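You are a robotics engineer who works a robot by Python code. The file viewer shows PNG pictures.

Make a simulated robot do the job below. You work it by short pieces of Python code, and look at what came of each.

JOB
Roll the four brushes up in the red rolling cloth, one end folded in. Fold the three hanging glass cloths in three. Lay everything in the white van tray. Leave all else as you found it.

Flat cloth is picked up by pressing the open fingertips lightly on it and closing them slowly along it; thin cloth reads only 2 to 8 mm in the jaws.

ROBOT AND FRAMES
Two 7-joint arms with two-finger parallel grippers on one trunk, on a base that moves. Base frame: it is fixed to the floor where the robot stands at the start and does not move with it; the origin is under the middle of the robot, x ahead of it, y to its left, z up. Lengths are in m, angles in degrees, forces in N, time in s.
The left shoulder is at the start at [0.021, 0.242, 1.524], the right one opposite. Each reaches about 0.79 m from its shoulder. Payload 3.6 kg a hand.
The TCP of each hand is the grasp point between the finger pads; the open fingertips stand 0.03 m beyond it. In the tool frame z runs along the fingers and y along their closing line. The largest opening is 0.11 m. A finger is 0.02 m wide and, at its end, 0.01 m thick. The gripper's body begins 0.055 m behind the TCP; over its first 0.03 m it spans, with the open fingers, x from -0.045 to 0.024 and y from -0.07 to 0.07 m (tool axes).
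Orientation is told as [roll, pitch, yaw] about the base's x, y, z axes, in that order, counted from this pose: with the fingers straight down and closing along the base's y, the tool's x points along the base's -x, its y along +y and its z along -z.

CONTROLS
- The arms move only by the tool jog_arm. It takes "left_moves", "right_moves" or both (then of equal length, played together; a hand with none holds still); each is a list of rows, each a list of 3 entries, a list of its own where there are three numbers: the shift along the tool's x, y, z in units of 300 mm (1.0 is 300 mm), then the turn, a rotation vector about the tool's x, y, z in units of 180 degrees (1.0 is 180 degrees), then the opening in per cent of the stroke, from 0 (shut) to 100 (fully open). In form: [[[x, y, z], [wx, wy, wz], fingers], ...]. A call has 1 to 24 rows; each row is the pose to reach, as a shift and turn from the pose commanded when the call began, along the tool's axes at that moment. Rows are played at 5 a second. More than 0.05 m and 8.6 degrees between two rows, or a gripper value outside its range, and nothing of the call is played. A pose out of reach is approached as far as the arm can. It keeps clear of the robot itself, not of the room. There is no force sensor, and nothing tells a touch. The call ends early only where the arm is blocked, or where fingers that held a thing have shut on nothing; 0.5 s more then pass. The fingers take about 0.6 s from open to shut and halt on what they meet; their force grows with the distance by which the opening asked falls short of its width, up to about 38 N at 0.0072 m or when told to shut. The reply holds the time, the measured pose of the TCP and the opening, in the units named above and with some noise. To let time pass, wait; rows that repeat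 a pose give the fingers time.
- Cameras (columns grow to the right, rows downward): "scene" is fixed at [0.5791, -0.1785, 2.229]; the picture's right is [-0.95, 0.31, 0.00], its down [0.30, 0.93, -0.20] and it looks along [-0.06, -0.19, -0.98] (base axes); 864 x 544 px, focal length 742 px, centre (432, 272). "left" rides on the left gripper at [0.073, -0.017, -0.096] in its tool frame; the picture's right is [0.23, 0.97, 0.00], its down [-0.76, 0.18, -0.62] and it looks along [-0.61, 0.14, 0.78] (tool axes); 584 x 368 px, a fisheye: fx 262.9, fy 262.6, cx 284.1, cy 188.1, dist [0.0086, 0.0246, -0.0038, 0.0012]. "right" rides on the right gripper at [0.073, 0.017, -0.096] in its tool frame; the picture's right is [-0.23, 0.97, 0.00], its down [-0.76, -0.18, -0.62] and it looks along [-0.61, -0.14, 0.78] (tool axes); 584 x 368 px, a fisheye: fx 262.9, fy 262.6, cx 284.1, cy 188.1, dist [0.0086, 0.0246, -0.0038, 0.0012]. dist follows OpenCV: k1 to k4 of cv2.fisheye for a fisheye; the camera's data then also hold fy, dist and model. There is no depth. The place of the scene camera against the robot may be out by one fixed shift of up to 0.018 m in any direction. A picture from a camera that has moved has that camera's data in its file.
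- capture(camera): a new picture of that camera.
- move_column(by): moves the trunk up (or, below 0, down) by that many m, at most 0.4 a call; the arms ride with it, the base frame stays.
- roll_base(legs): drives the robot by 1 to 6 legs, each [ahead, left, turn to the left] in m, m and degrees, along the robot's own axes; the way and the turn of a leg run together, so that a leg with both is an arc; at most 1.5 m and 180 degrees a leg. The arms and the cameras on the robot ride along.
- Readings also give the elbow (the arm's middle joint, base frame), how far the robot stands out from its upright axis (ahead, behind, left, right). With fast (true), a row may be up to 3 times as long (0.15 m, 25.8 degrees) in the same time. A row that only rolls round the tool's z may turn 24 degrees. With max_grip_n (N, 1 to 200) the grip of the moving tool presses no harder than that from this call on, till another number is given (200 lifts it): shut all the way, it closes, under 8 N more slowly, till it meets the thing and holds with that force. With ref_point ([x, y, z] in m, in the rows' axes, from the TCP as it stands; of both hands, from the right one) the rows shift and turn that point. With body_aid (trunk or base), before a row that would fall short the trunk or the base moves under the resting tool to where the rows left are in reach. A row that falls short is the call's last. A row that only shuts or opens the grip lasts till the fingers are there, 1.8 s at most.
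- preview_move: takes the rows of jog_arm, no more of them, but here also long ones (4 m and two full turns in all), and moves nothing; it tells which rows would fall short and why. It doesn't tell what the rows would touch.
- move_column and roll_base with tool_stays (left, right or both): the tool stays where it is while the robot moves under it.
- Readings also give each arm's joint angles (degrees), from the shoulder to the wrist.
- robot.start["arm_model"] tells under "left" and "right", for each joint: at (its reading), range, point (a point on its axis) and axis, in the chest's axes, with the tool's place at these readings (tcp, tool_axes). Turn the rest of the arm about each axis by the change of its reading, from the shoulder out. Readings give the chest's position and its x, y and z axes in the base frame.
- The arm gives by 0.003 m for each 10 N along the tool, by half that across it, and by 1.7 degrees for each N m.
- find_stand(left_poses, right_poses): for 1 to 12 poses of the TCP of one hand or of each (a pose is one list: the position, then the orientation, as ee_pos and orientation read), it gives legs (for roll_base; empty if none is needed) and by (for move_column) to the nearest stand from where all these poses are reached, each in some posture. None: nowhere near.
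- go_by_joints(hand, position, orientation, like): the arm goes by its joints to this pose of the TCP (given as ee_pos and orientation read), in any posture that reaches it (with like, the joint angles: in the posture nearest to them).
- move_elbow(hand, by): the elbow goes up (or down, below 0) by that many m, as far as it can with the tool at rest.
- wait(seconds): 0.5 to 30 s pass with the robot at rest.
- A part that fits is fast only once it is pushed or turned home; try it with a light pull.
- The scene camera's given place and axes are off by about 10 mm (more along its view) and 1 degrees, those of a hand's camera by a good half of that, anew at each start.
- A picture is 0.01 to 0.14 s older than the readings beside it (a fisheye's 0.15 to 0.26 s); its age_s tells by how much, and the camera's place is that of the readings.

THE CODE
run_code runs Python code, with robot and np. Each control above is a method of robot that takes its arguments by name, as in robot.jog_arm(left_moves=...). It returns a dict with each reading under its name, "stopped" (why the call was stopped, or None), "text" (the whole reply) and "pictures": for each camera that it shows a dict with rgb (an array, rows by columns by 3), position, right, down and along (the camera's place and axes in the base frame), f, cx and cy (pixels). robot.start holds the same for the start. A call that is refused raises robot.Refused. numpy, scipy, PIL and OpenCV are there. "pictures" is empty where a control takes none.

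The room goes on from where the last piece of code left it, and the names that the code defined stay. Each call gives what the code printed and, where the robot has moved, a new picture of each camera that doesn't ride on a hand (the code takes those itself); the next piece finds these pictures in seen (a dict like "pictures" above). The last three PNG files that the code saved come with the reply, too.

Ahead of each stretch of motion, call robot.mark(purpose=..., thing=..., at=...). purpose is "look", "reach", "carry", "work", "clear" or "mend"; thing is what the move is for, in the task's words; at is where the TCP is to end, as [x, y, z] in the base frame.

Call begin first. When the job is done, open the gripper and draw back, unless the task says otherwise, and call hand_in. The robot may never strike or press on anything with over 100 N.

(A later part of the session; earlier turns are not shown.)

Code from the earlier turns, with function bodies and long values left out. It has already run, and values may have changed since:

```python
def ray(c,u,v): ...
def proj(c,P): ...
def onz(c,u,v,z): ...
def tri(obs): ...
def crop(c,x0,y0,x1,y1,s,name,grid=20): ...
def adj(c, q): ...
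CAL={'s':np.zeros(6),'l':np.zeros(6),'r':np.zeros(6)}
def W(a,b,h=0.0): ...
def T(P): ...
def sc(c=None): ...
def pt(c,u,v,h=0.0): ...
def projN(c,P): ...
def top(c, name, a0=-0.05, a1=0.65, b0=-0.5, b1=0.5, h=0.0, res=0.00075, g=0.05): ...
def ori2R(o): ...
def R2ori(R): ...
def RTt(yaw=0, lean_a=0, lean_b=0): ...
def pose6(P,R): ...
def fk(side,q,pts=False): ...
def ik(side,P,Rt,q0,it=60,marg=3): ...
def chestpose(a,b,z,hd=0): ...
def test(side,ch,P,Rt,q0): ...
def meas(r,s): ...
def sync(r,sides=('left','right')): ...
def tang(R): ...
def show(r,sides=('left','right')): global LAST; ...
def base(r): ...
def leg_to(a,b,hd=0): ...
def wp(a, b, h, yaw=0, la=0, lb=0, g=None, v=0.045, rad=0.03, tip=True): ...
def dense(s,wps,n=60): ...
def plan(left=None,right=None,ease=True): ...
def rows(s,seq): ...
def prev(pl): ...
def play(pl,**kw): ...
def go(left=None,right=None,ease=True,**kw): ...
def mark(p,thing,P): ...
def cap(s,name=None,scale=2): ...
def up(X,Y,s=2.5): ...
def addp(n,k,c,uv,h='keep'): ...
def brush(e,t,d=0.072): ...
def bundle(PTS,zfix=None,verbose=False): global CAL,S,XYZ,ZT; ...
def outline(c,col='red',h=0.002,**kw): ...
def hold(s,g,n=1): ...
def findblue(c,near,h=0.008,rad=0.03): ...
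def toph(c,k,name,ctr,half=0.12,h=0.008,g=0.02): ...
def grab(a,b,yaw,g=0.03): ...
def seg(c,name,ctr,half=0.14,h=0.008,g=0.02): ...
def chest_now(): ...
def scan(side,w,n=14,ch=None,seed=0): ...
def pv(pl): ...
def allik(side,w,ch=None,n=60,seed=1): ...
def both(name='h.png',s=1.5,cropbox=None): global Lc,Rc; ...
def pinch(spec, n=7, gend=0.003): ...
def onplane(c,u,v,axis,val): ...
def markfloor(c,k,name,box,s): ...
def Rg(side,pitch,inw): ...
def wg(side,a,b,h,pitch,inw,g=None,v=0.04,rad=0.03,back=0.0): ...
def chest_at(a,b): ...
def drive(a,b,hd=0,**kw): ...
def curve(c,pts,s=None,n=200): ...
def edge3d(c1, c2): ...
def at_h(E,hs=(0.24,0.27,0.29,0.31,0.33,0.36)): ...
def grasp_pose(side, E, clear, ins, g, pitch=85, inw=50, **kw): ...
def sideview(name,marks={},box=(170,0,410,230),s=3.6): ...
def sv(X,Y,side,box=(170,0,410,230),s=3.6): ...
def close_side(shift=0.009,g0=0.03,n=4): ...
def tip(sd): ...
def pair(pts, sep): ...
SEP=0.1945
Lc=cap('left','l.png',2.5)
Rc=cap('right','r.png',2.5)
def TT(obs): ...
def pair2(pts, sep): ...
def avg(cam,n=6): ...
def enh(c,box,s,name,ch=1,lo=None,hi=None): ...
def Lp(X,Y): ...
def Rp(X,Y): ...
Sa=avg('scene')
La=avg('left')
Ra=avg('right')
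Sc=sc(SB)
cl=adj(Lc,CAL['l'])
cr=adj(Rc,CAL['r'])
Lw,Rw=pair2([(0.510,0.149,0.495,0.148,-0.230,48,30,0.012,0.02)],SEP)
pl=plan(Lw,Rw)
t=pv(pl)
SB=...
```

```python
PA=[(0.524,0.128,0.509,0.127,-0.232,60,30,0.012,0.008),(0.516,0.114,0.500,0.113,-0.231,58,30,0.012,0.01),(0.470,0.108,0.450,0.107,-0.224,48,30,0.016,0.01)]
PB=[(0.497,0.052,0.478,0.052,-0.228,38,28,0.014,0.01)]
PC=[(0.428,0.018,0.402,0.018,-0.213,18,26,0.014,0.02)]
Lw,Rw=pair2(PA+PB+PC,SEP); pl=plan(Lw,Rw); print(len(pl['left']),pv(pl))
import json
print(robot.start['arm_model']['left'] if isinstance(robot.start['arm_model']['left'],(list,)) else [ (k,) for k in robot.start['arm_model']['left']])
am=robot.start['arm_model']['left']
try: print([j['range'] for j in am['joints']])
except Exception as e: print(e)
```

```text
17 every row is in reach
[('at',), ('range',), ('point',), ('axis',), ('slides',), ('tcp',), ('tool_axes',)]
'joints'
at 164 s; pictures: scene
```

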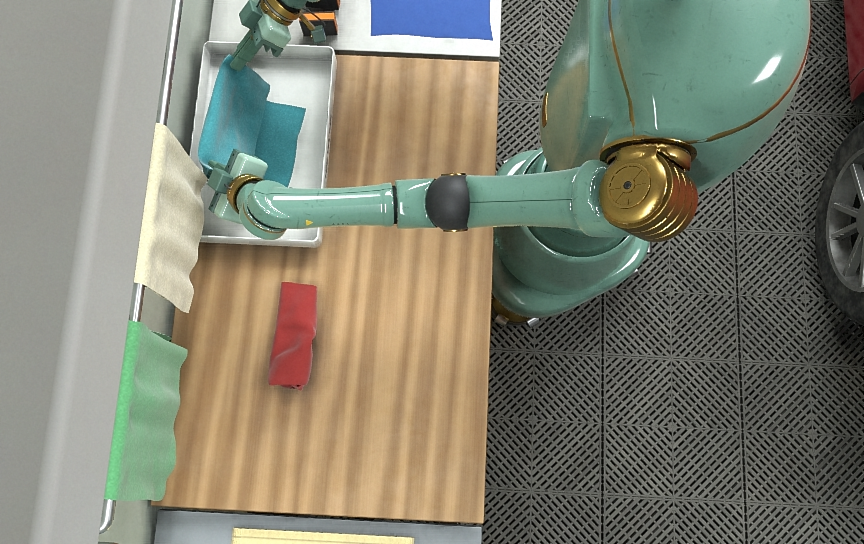

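```python
Lw,Rw=pair2(PA,SEP); pl=plan(Lw,Rw)
mark('work','teal glass cloth: land its short flap',Lw[-1]['P'])
r=play(pl)
SB=cap('scene'); crop(SB,180,0,380,260,4,'s.png')
both('h.png',1.6)
```

```text
left T [ 0.4509 -0.1124  0.1256] ang [-29.   40.3 -40.8] w 0.0021 | meas-cmd mm [ 0.2 -0.2  0.2] deg [ 0.  -0.2  0.2] q [42, -11, 20, 62, 44, -73, -14]
right T [ 0.4312 -0.3368  0.1257] ang [29.2 40.2 40.8] w 0.0018 | meas-cmd mm [ 0.5 -1.  -0.7] deg [-0.1 -0.2  0. ] q [59, 22, -71, 66, 62, -30, 38]
at 167 s; pictures: scene, s.png, h.png
```

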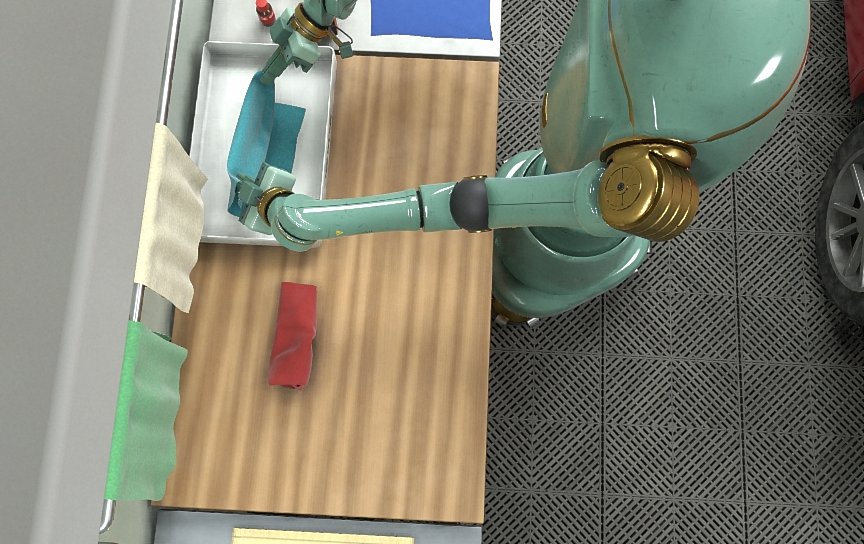

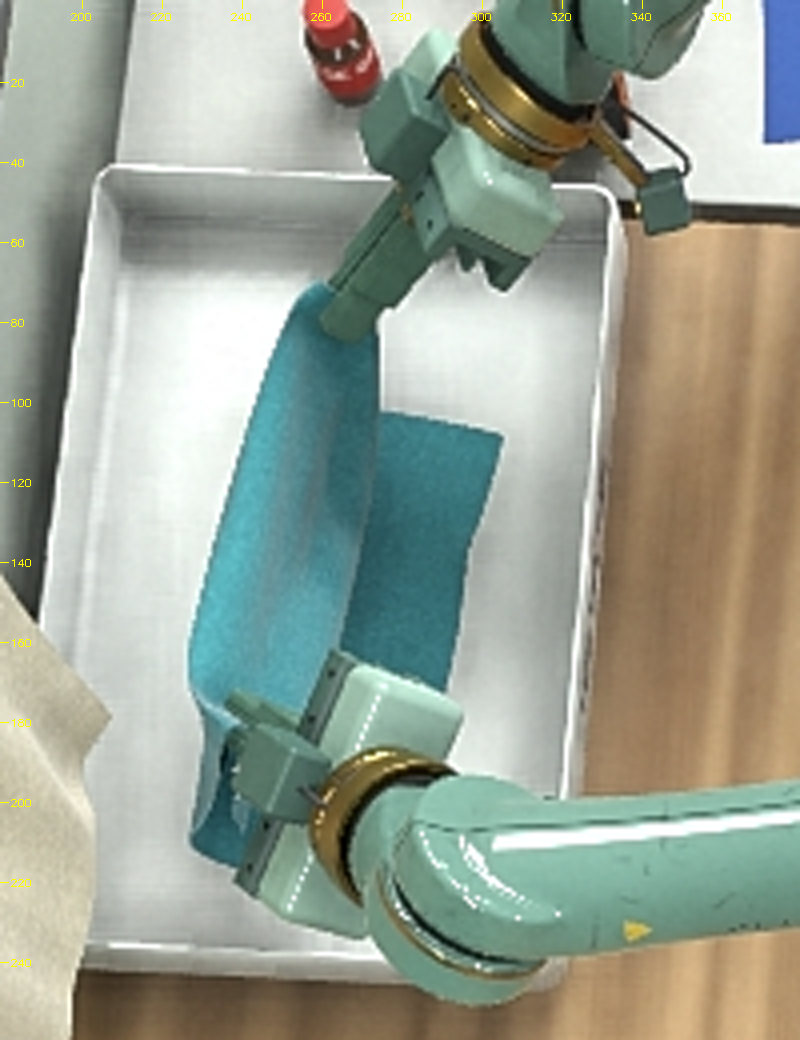

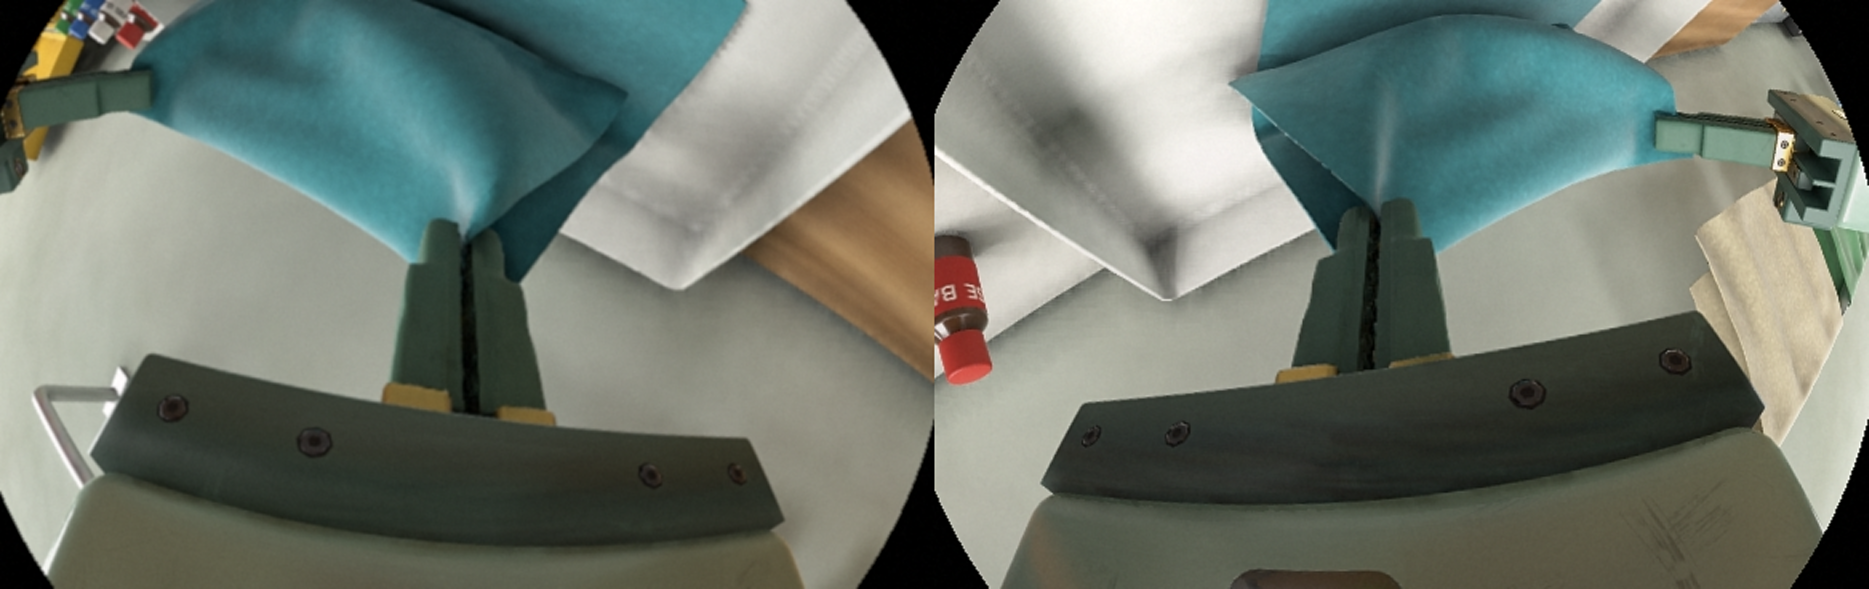

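```python
Sa=avg('scene'); La=avg('left'); Ra=avg('right')
enh(Sa,(215,60,325,225),6,'s.png',lo=60,hi=190); enh(La,(230,0,480,180),6,'l.png',lo=40,hi=170); enh(Ra,(160,0,440,180),5,'r.png',lo=40,hi=170)
Sc=sc(SB); cl=adj(Lc,CAL['l']); cr=adj(Rc,CAL['r'])
for h in (0.005,0.012,0.02):
    P=pt(cr,*up(1228-934.4,84,1.6),h); print('s1R',np.round(P,4),round(np.linalg.norm(P-tip('right')),3),np.round(proj(Sc,W(*P)),1))
    P=pt(cl,*up(627,93,1.6),h); print('   s1L',np.round(P,4),round(np.linalg.norm(P-tip('left')),3),np.round(proj(cr,W(*P)),1))
    print('   edge',np.round(pt(cl,*up(540,58,1.6),h),4),np.round(pt(cl,*up(430,0,1.6),h),4),np.round(pt(cr,*up(1330-934.4,50,1.6),h),4))
for p in [(305,108.5),(275,102.5),(296.5,140),(291,171),(227,211),(235,215)]: print(p,np.round(pt(Sc,*p,0.004),4))
print('left edge',[np.round(pt(cl,*up(*p,1.6),0.004),3) for p in [(746,3),(700,65),(635,145)]])
print('right edge',[np.round(pt(cr,*up(p[0]-934.4,p[1],1.6),0.004),3) for p in [(1268,0),(1258,65),(1253,125)]])
```

```text
s1R [ 0.4774 -0.342   0.005 ] 0.11 [259.9  95.2]
   s1L [ 0.491  -0.1033  0.005 ] 0.108 [390.8  12.5]
   edge [ 0.4896 -0.1468  0.005 ] [ 0.4686 -0.2028  0.005 ] [ 0.4773 -0.2886  0.005 ]
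s1R [ 0.4691 -0.3435  0.012 ] 0.101 [263.3  93.1]
   s1L [ 0.4823 -0.1021  0.012 ] 0.1 [398.7  11.8]
   edge [ 0.4809 -0.1432  0.012 ] [ 0.4611 -0.196   0.012 ] [ 0.469  -0.2929  0.012 ]
s1R [ 0.4597 -0.3451  0.02  ] 0.093 [267.2  90.8]
   s1L [ 0.4723 -0.1008  0.02  ] 0.092 [408.2  11.1]
   edge [ 0.471  -0.1391  0.02  ] [ 0.4526 -0.1884  0.02  ] [ 0.4596 -0.2977  0.02  ]
(305, 108.5) [ 0.3848 -0.319   0.004 ]
(275, 102.5) [ 0.4459 -0.3284  0.004 ]
(296.5, 140) [ 0.3954 -0.2514  0.004 ]
(291, 171) [ 0.4    -0.1865  0.004 ]
(227, 211) [ 0.5158 -0.0981  0.004 ]
(235, 215) [ 0.4995 -0.091   0.004 ]
left edge [array([ 0.422, -0.073,  0.004]), array([ 0.457, -0.079,  0.004]), array([ 0.53 , -0.092,  0.004])]
right edge [array([ 0.435, -0.32 ,  0.004]), array([ 0.473, -0.326,  0.004]), array([ 0.52 , -0.332,  0.004])]
at 167 s; pictures: s.png, l.png, r.png
```

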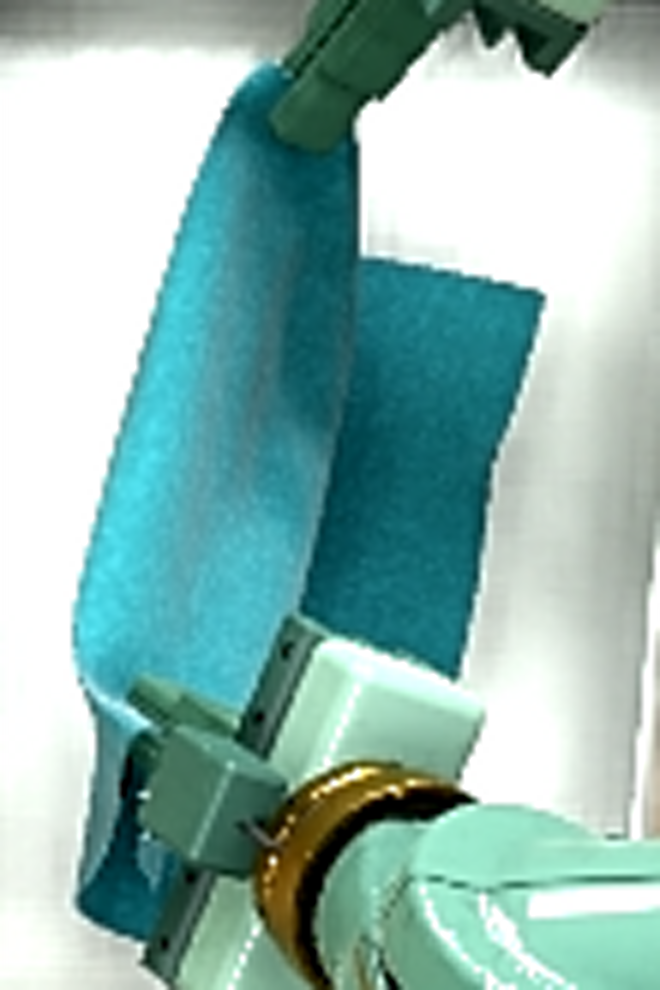

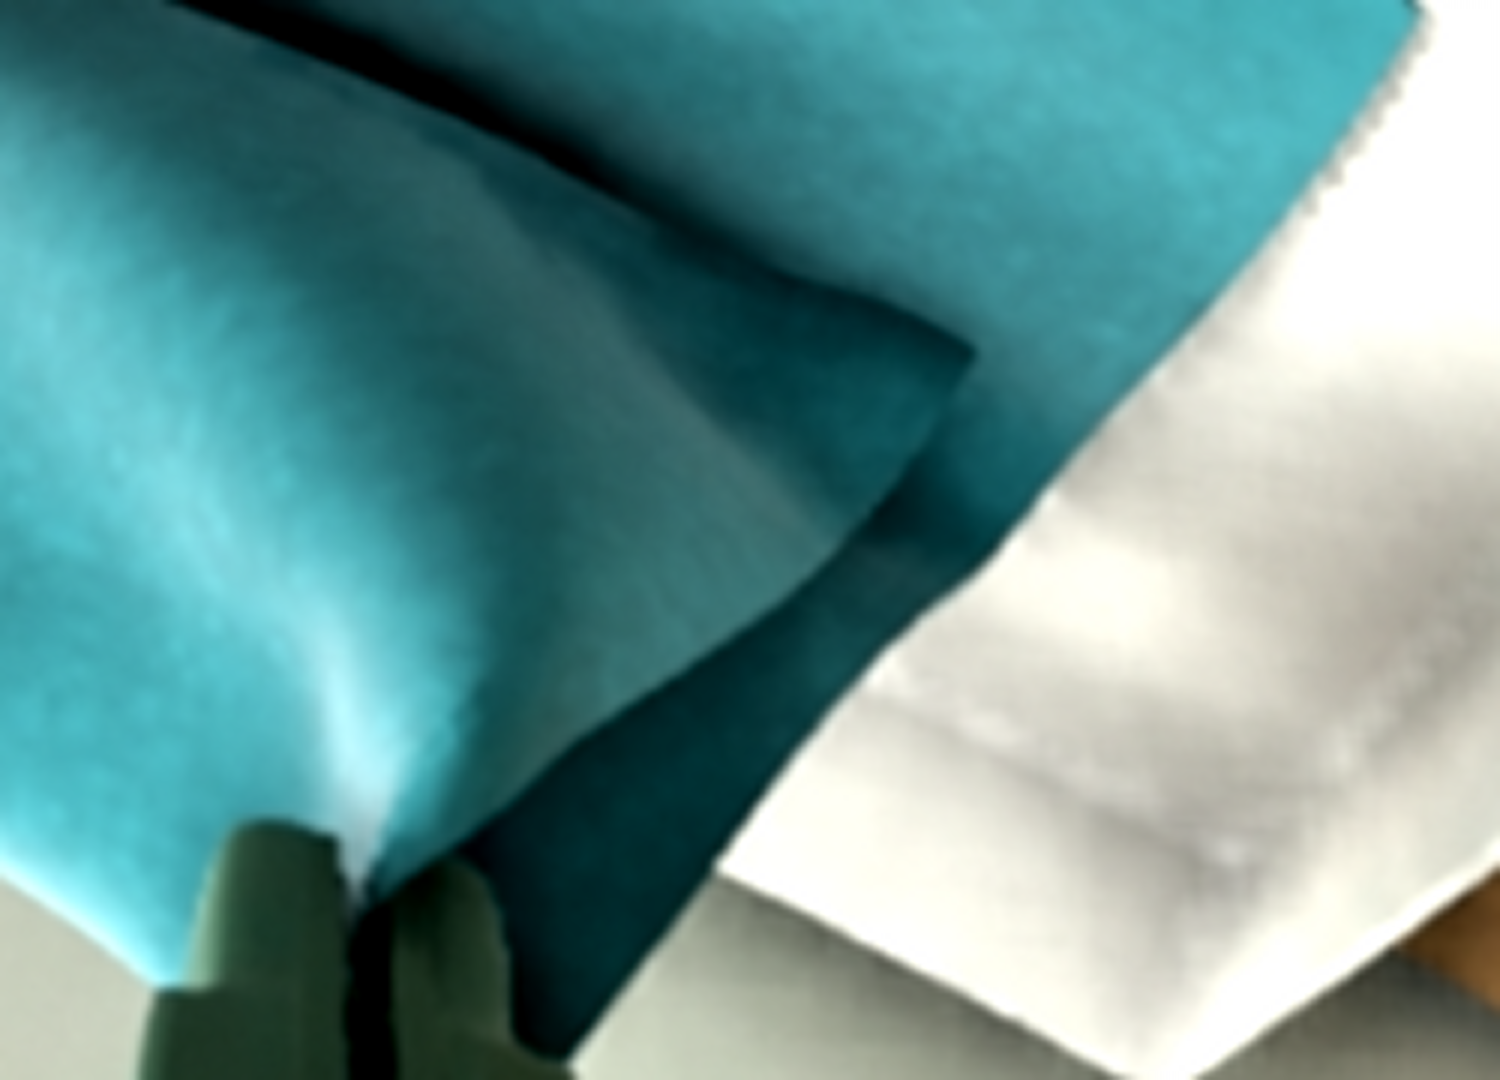

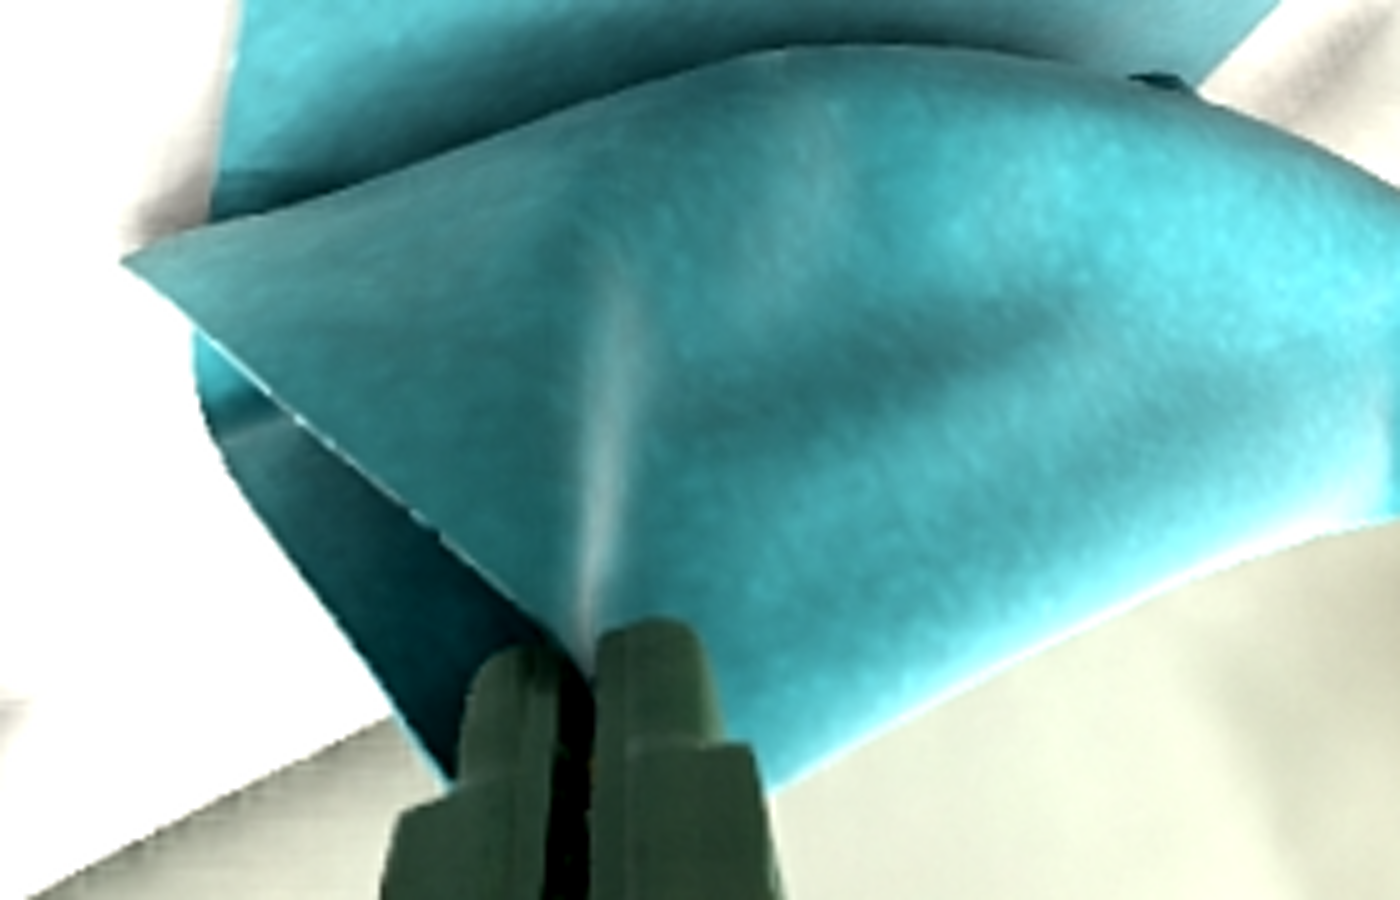

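```python
PB=[(0.505,0.100,0.485,0.098,-0.228,50,29,0.016,0.015),(0.527,0.084,0.504,0.082,-0.229,55,28,0.012,0.01)]
PC=[(0.478,0.062,0.452,0.062,-0.220,36,28,0.016,0.03),(0.428,0.018,0.400,0.018,-0.211,18,26,0.014,0.02)]
Lw,Rw=pair2(PB+PC,SEP); pl=plan(Lw,Rw); t=pv(pl); print(len(pl['left']),t)
if t.startswith('every'):
    Lw,Rw=pair2(PB,SEP); pl=plan(Lw,Rw)
    mark('work','teal glass cloth: roll its far fold out to a third',Lw[-1]['P'])
    r=play(pl)
    SB=cap('scene'); crop(SB,180,0,380,260,4,'s.png')
    both('h.png',1.6)
```

```text
13 every row is in reach
left T [ 0.5058 -0.1187  0.0999] ang [-33.5  46.1 -42.5] w 0.0021 | meas-cmd mm [ 0.5 -0.4  0.7] deg [0.1 0.3 0.1] q [56, -5, 19, 26, 49, -44, -41]
right T [ 0.4827 -0.3404  0.099 ] ang [33.5 46.3 42.5] w 0.0018 | meas-cmd mm [ 0.4 -0.7 -0.2] deg [-0.1  0.2 -0.2] q [62, 11, -74, 39, 84, -15, 2]
at 168 s; pictures: scene, s.png, h.png
```

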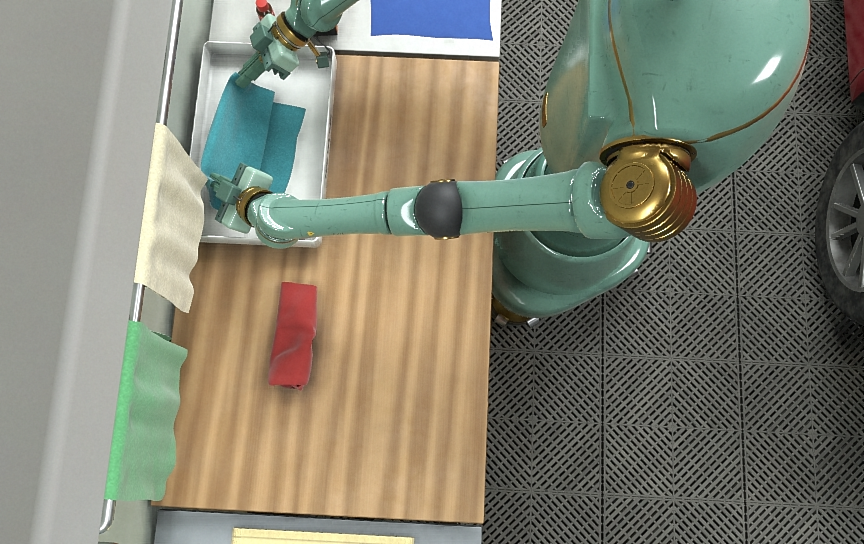

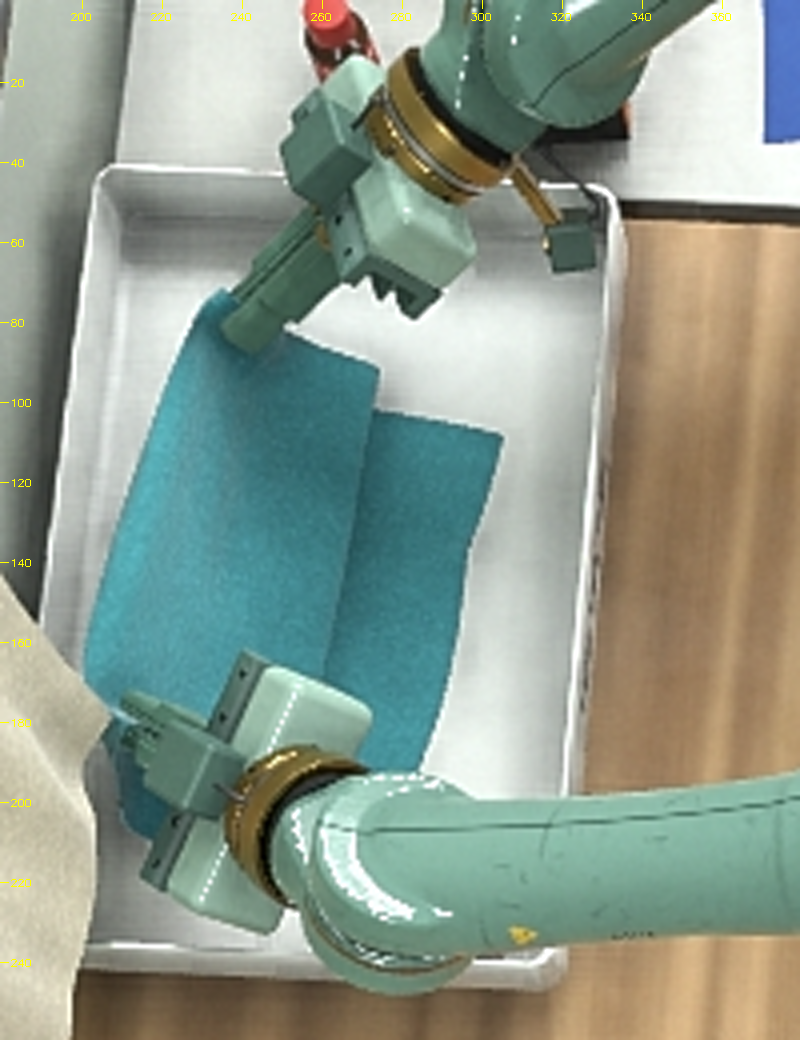

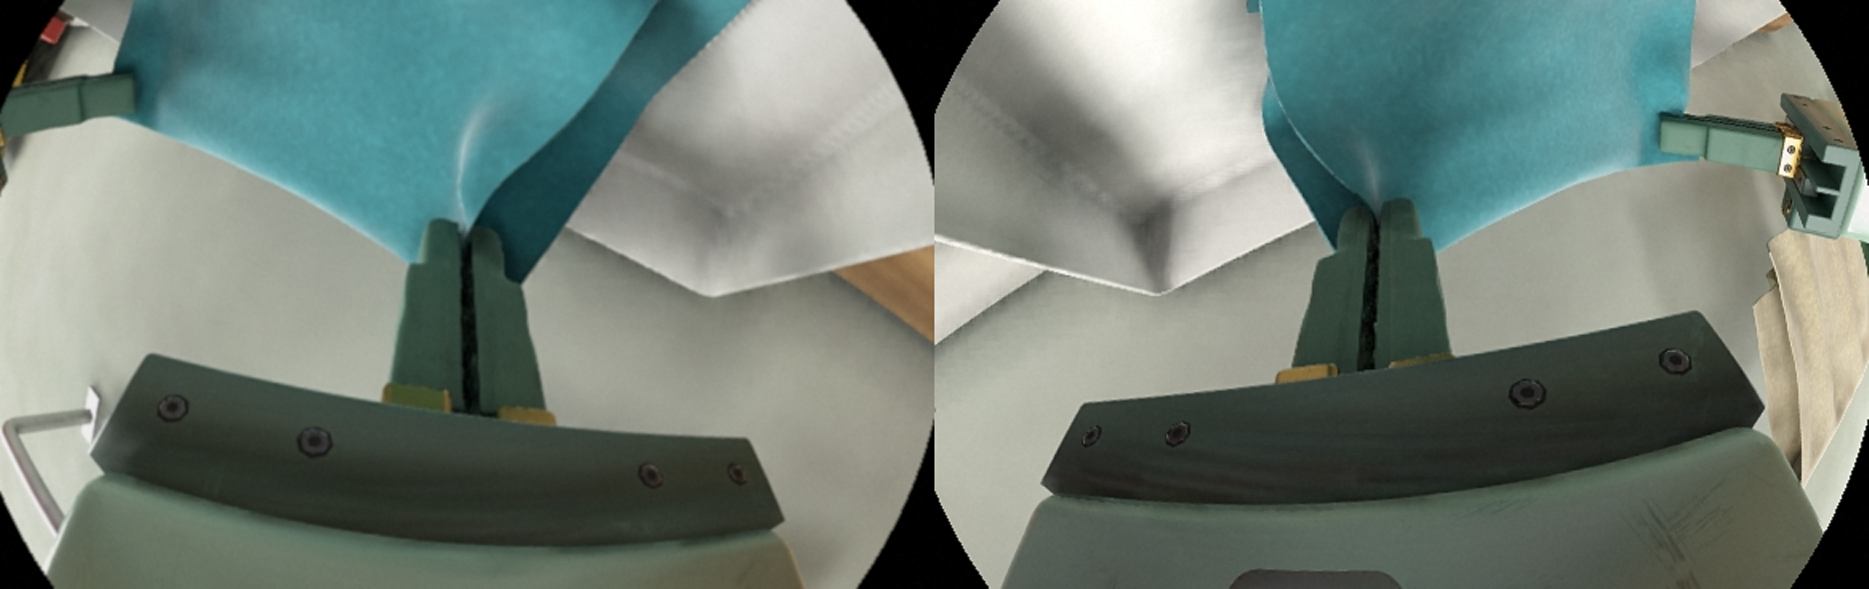

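```python
Sa=avg('scene'); La=avg('left'); Ra=avg('right')
enh(Sa,(195,60,325,225),6,'s.png',lo=60,hi=190); enh(La,(270,0,500,190),6,'l.png',lo=40,hi=170); enh(Ra,(160,0,320,180),6,'r.png',lo=40,hi=170)
Sc=sc(SB); cl=adj(Lc,CAL['l']); cr=adj(Rc,CAL['r'])
for h in (0.005,0.015,0.025):
    print(h,'notch',np.round(pt(cr,*up(1247-934.4,12,1.6),h),4),'outline',np.round(pt(Sc,274,91,h),4),np.round(pt(Sc,261,165,h),4),'far',np.round(pt(Sc,209.5,205,h),4),np.round(pt(cr,*up(1263-934.4,110,1.6),h),4))
for P in [(0.477,-0.342,0.005),(0.491,-0.103,0.005)]: print(np.round(proj(cr,W(*P)),1),np.round(proj(cl,W(*P)),1),np.round(proj(Sc,W(*P)),1))
```

```text
0.005 notch [ 0.4741 -0.3438  0.005 ] outline [ 0.4501 -0.3526  0.005 ] [ 0.4597 -0.1951  0.005 ] far [ 0.5508 -0.1079  0.005 ] [ 0.5412 -0.3405  0.005 ]
0.015 notch [ 0.4629 -0.3466  0.015 ] outline [ 0.4476 -0.3479  0.015 ] [ 0.4571 -0.1915  0.015 ] far [ 0.5475 -0.105   0.015 ] [ 0.523  -0.3436  0.015 ]
0.025 notch [ 0.4517 -0.3494  0.025 ] outline [ 0.445  -0.3432  0.025 ] [ 0.4545 -0.188   0.025 ] far [ 0.5442 -0.1021  0.025 ] [ 0.5047 -0.3467  0.025 ]
[198.9  10. ] [101.3 -30.8] [260.1  95.2]
[447.9  -8.4] [401.3  19.4] [239.9 209.1]
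at 168 s; pictures: s.png, l.png, r.png
```

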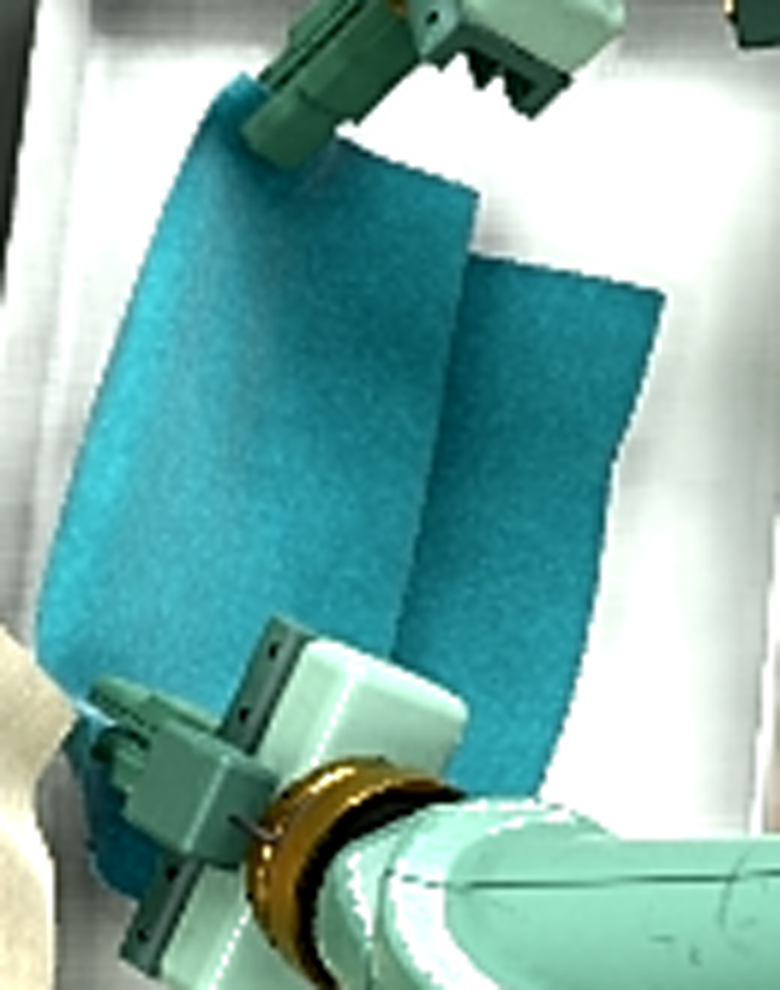

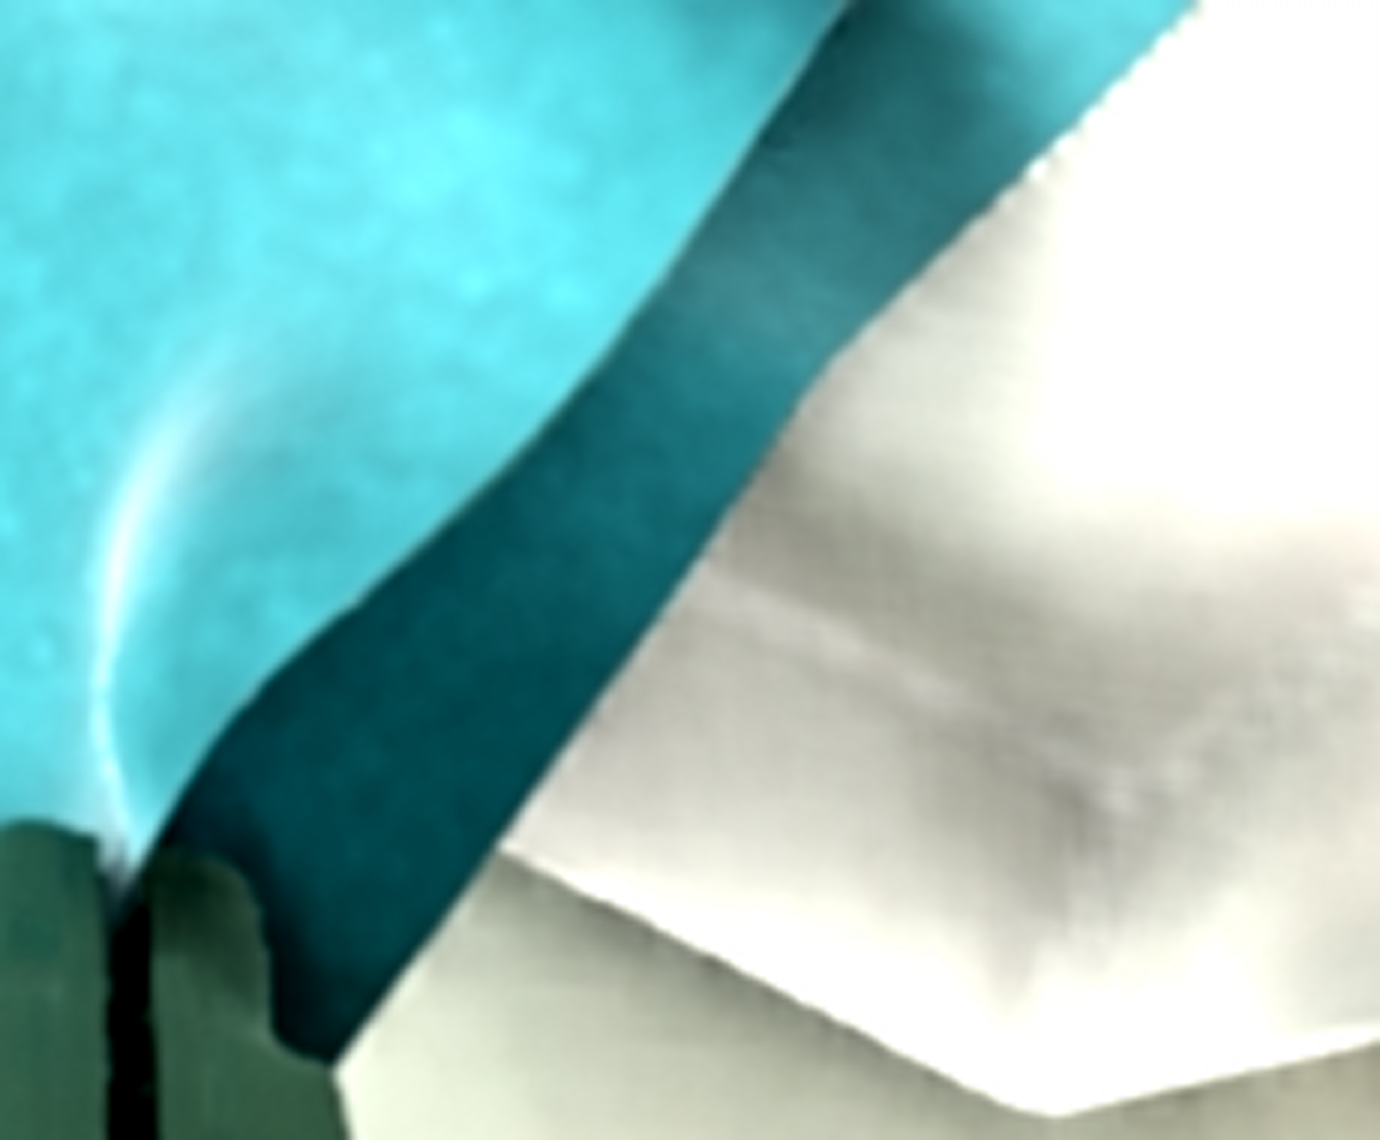

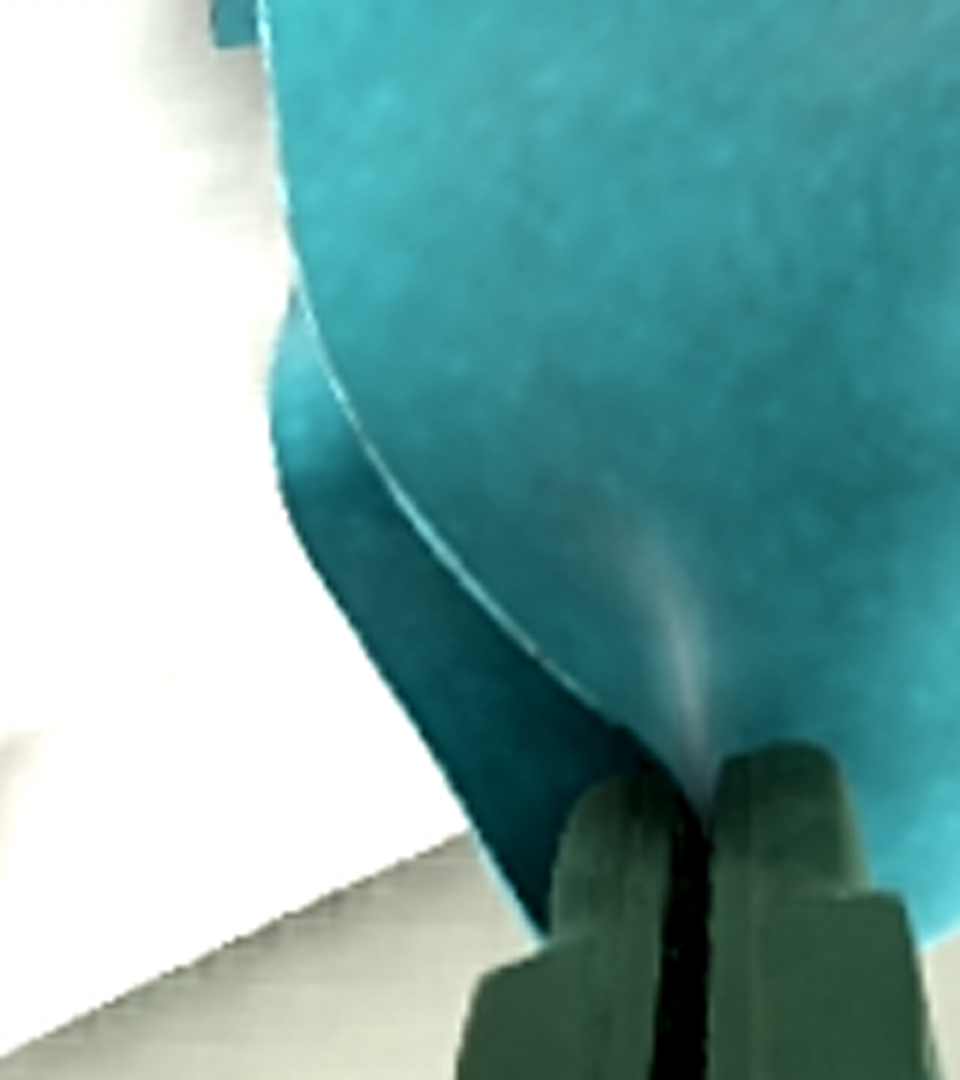

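```python
Lw,Rw=pair2(PC,SEP); pl=plan(Lw,Rw); t=pv(pl); print(len(pl['left']),t)
if t.startswith('every'):
    mark('work','teal glass cloth: fold the other two thirds over the first',Lw[-1]['P'])
    r=play(pl)
    SB=cap('scene'); seg(SB,'s.png',(0.45,-0.22),0.17,0.012)
    both('h.png',1.6)
```

```text
9 every row is in reach
left T [ 0.4188 -0.1018  0.0448] ang [ -8.2  16.2 -27.2] w 0.0021 | meas-cmd mm [-0.8 -0.2  1.2] deg [-0.  -0.1 -0.1] q [53, -5, 18, 34, 36, -81, 6]
right T [ 0.392  -0.3207  0.0454] ang [ 8.2 16.1 27.5] w 0.0018 | meas-cmd mm [ 0.4 -0.3 -0.2] deg [ 0.3 -0.   0.1] q [64, 11, -79, 44, 96, -52, 33]
at 171 s; pictures: scene, s.png, h.png
```

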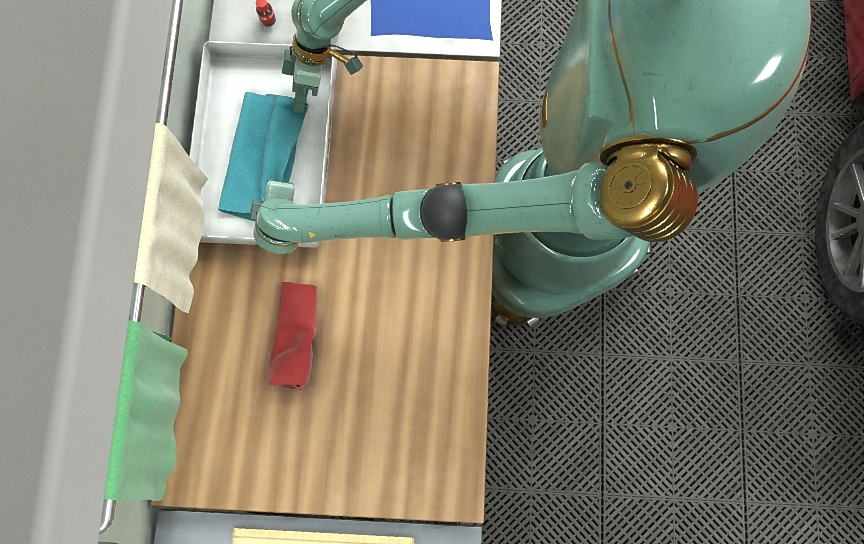

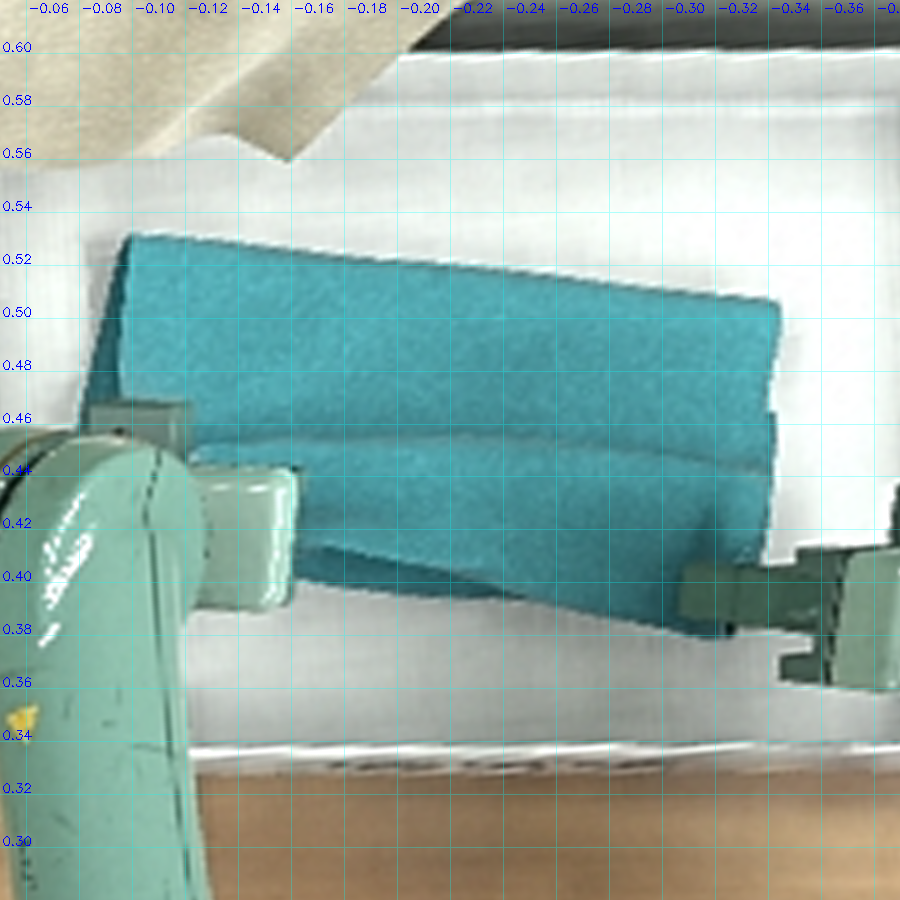

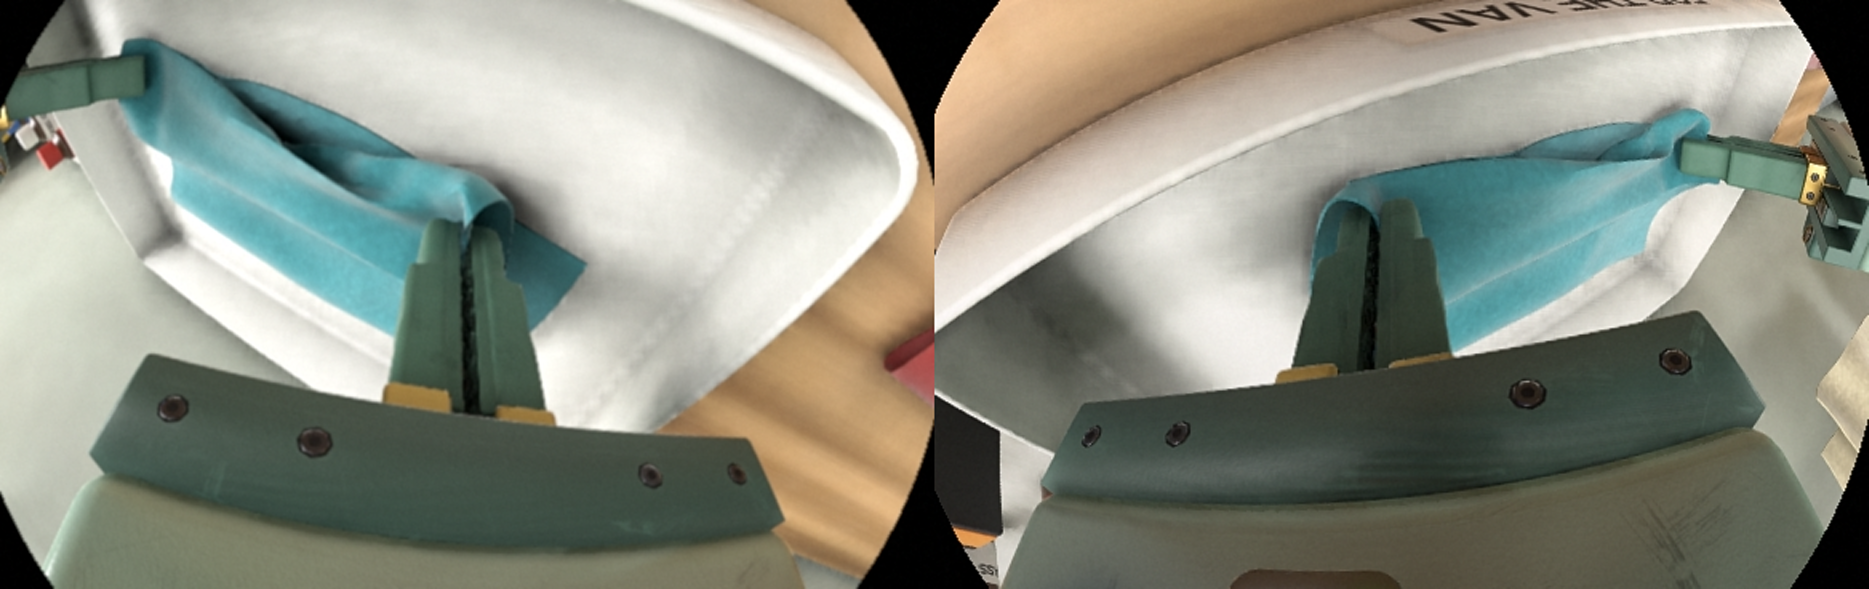

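```python
Lw,Rw=pair2([(0.412,0.034,0.390,0.030,-0.209,18,26,0.012,0.008),(0.406,0.020,0.387,0.019,-0.208,16,26,0.010,0.02)],SEP+0.002); pl=plan(Lw,Rw); t=pv(pl); print(len(pl['left']),t)
if t.startswith('every'):
    mark('work','teal glass cloth: draw its near fold smooth',Lw[-1]['P'])
    r=play(pl)
    SB=cap('scene'); seg(SB,'s.png',(0.45,-0.22),0.17,0.012)
    both('h.png',1.6)
```

```text
4 every row is in reach
left T [ 0.3981 -0.0972  0.0464] ang [ -7.1  14.2 -27. ] w 0.0021 | meas-cmd mm [-0.4 -0.2  0.5] deg [-0.1  0.1 -0. ] q [48, -7, 20, 45, 37, -91, 10]
right T [ 0.38   -0.3192  0.0469] ang [ 7.2 14.1 26.9] w 0.0018 | meas-cmd mm [ 0.4 -0.2 -0. ] deg [-0.   0.2  0.1] q [64, 13, -80, 48, 96, -54, 38]
at 172 s; pictures: scene, s.png, h.png
```

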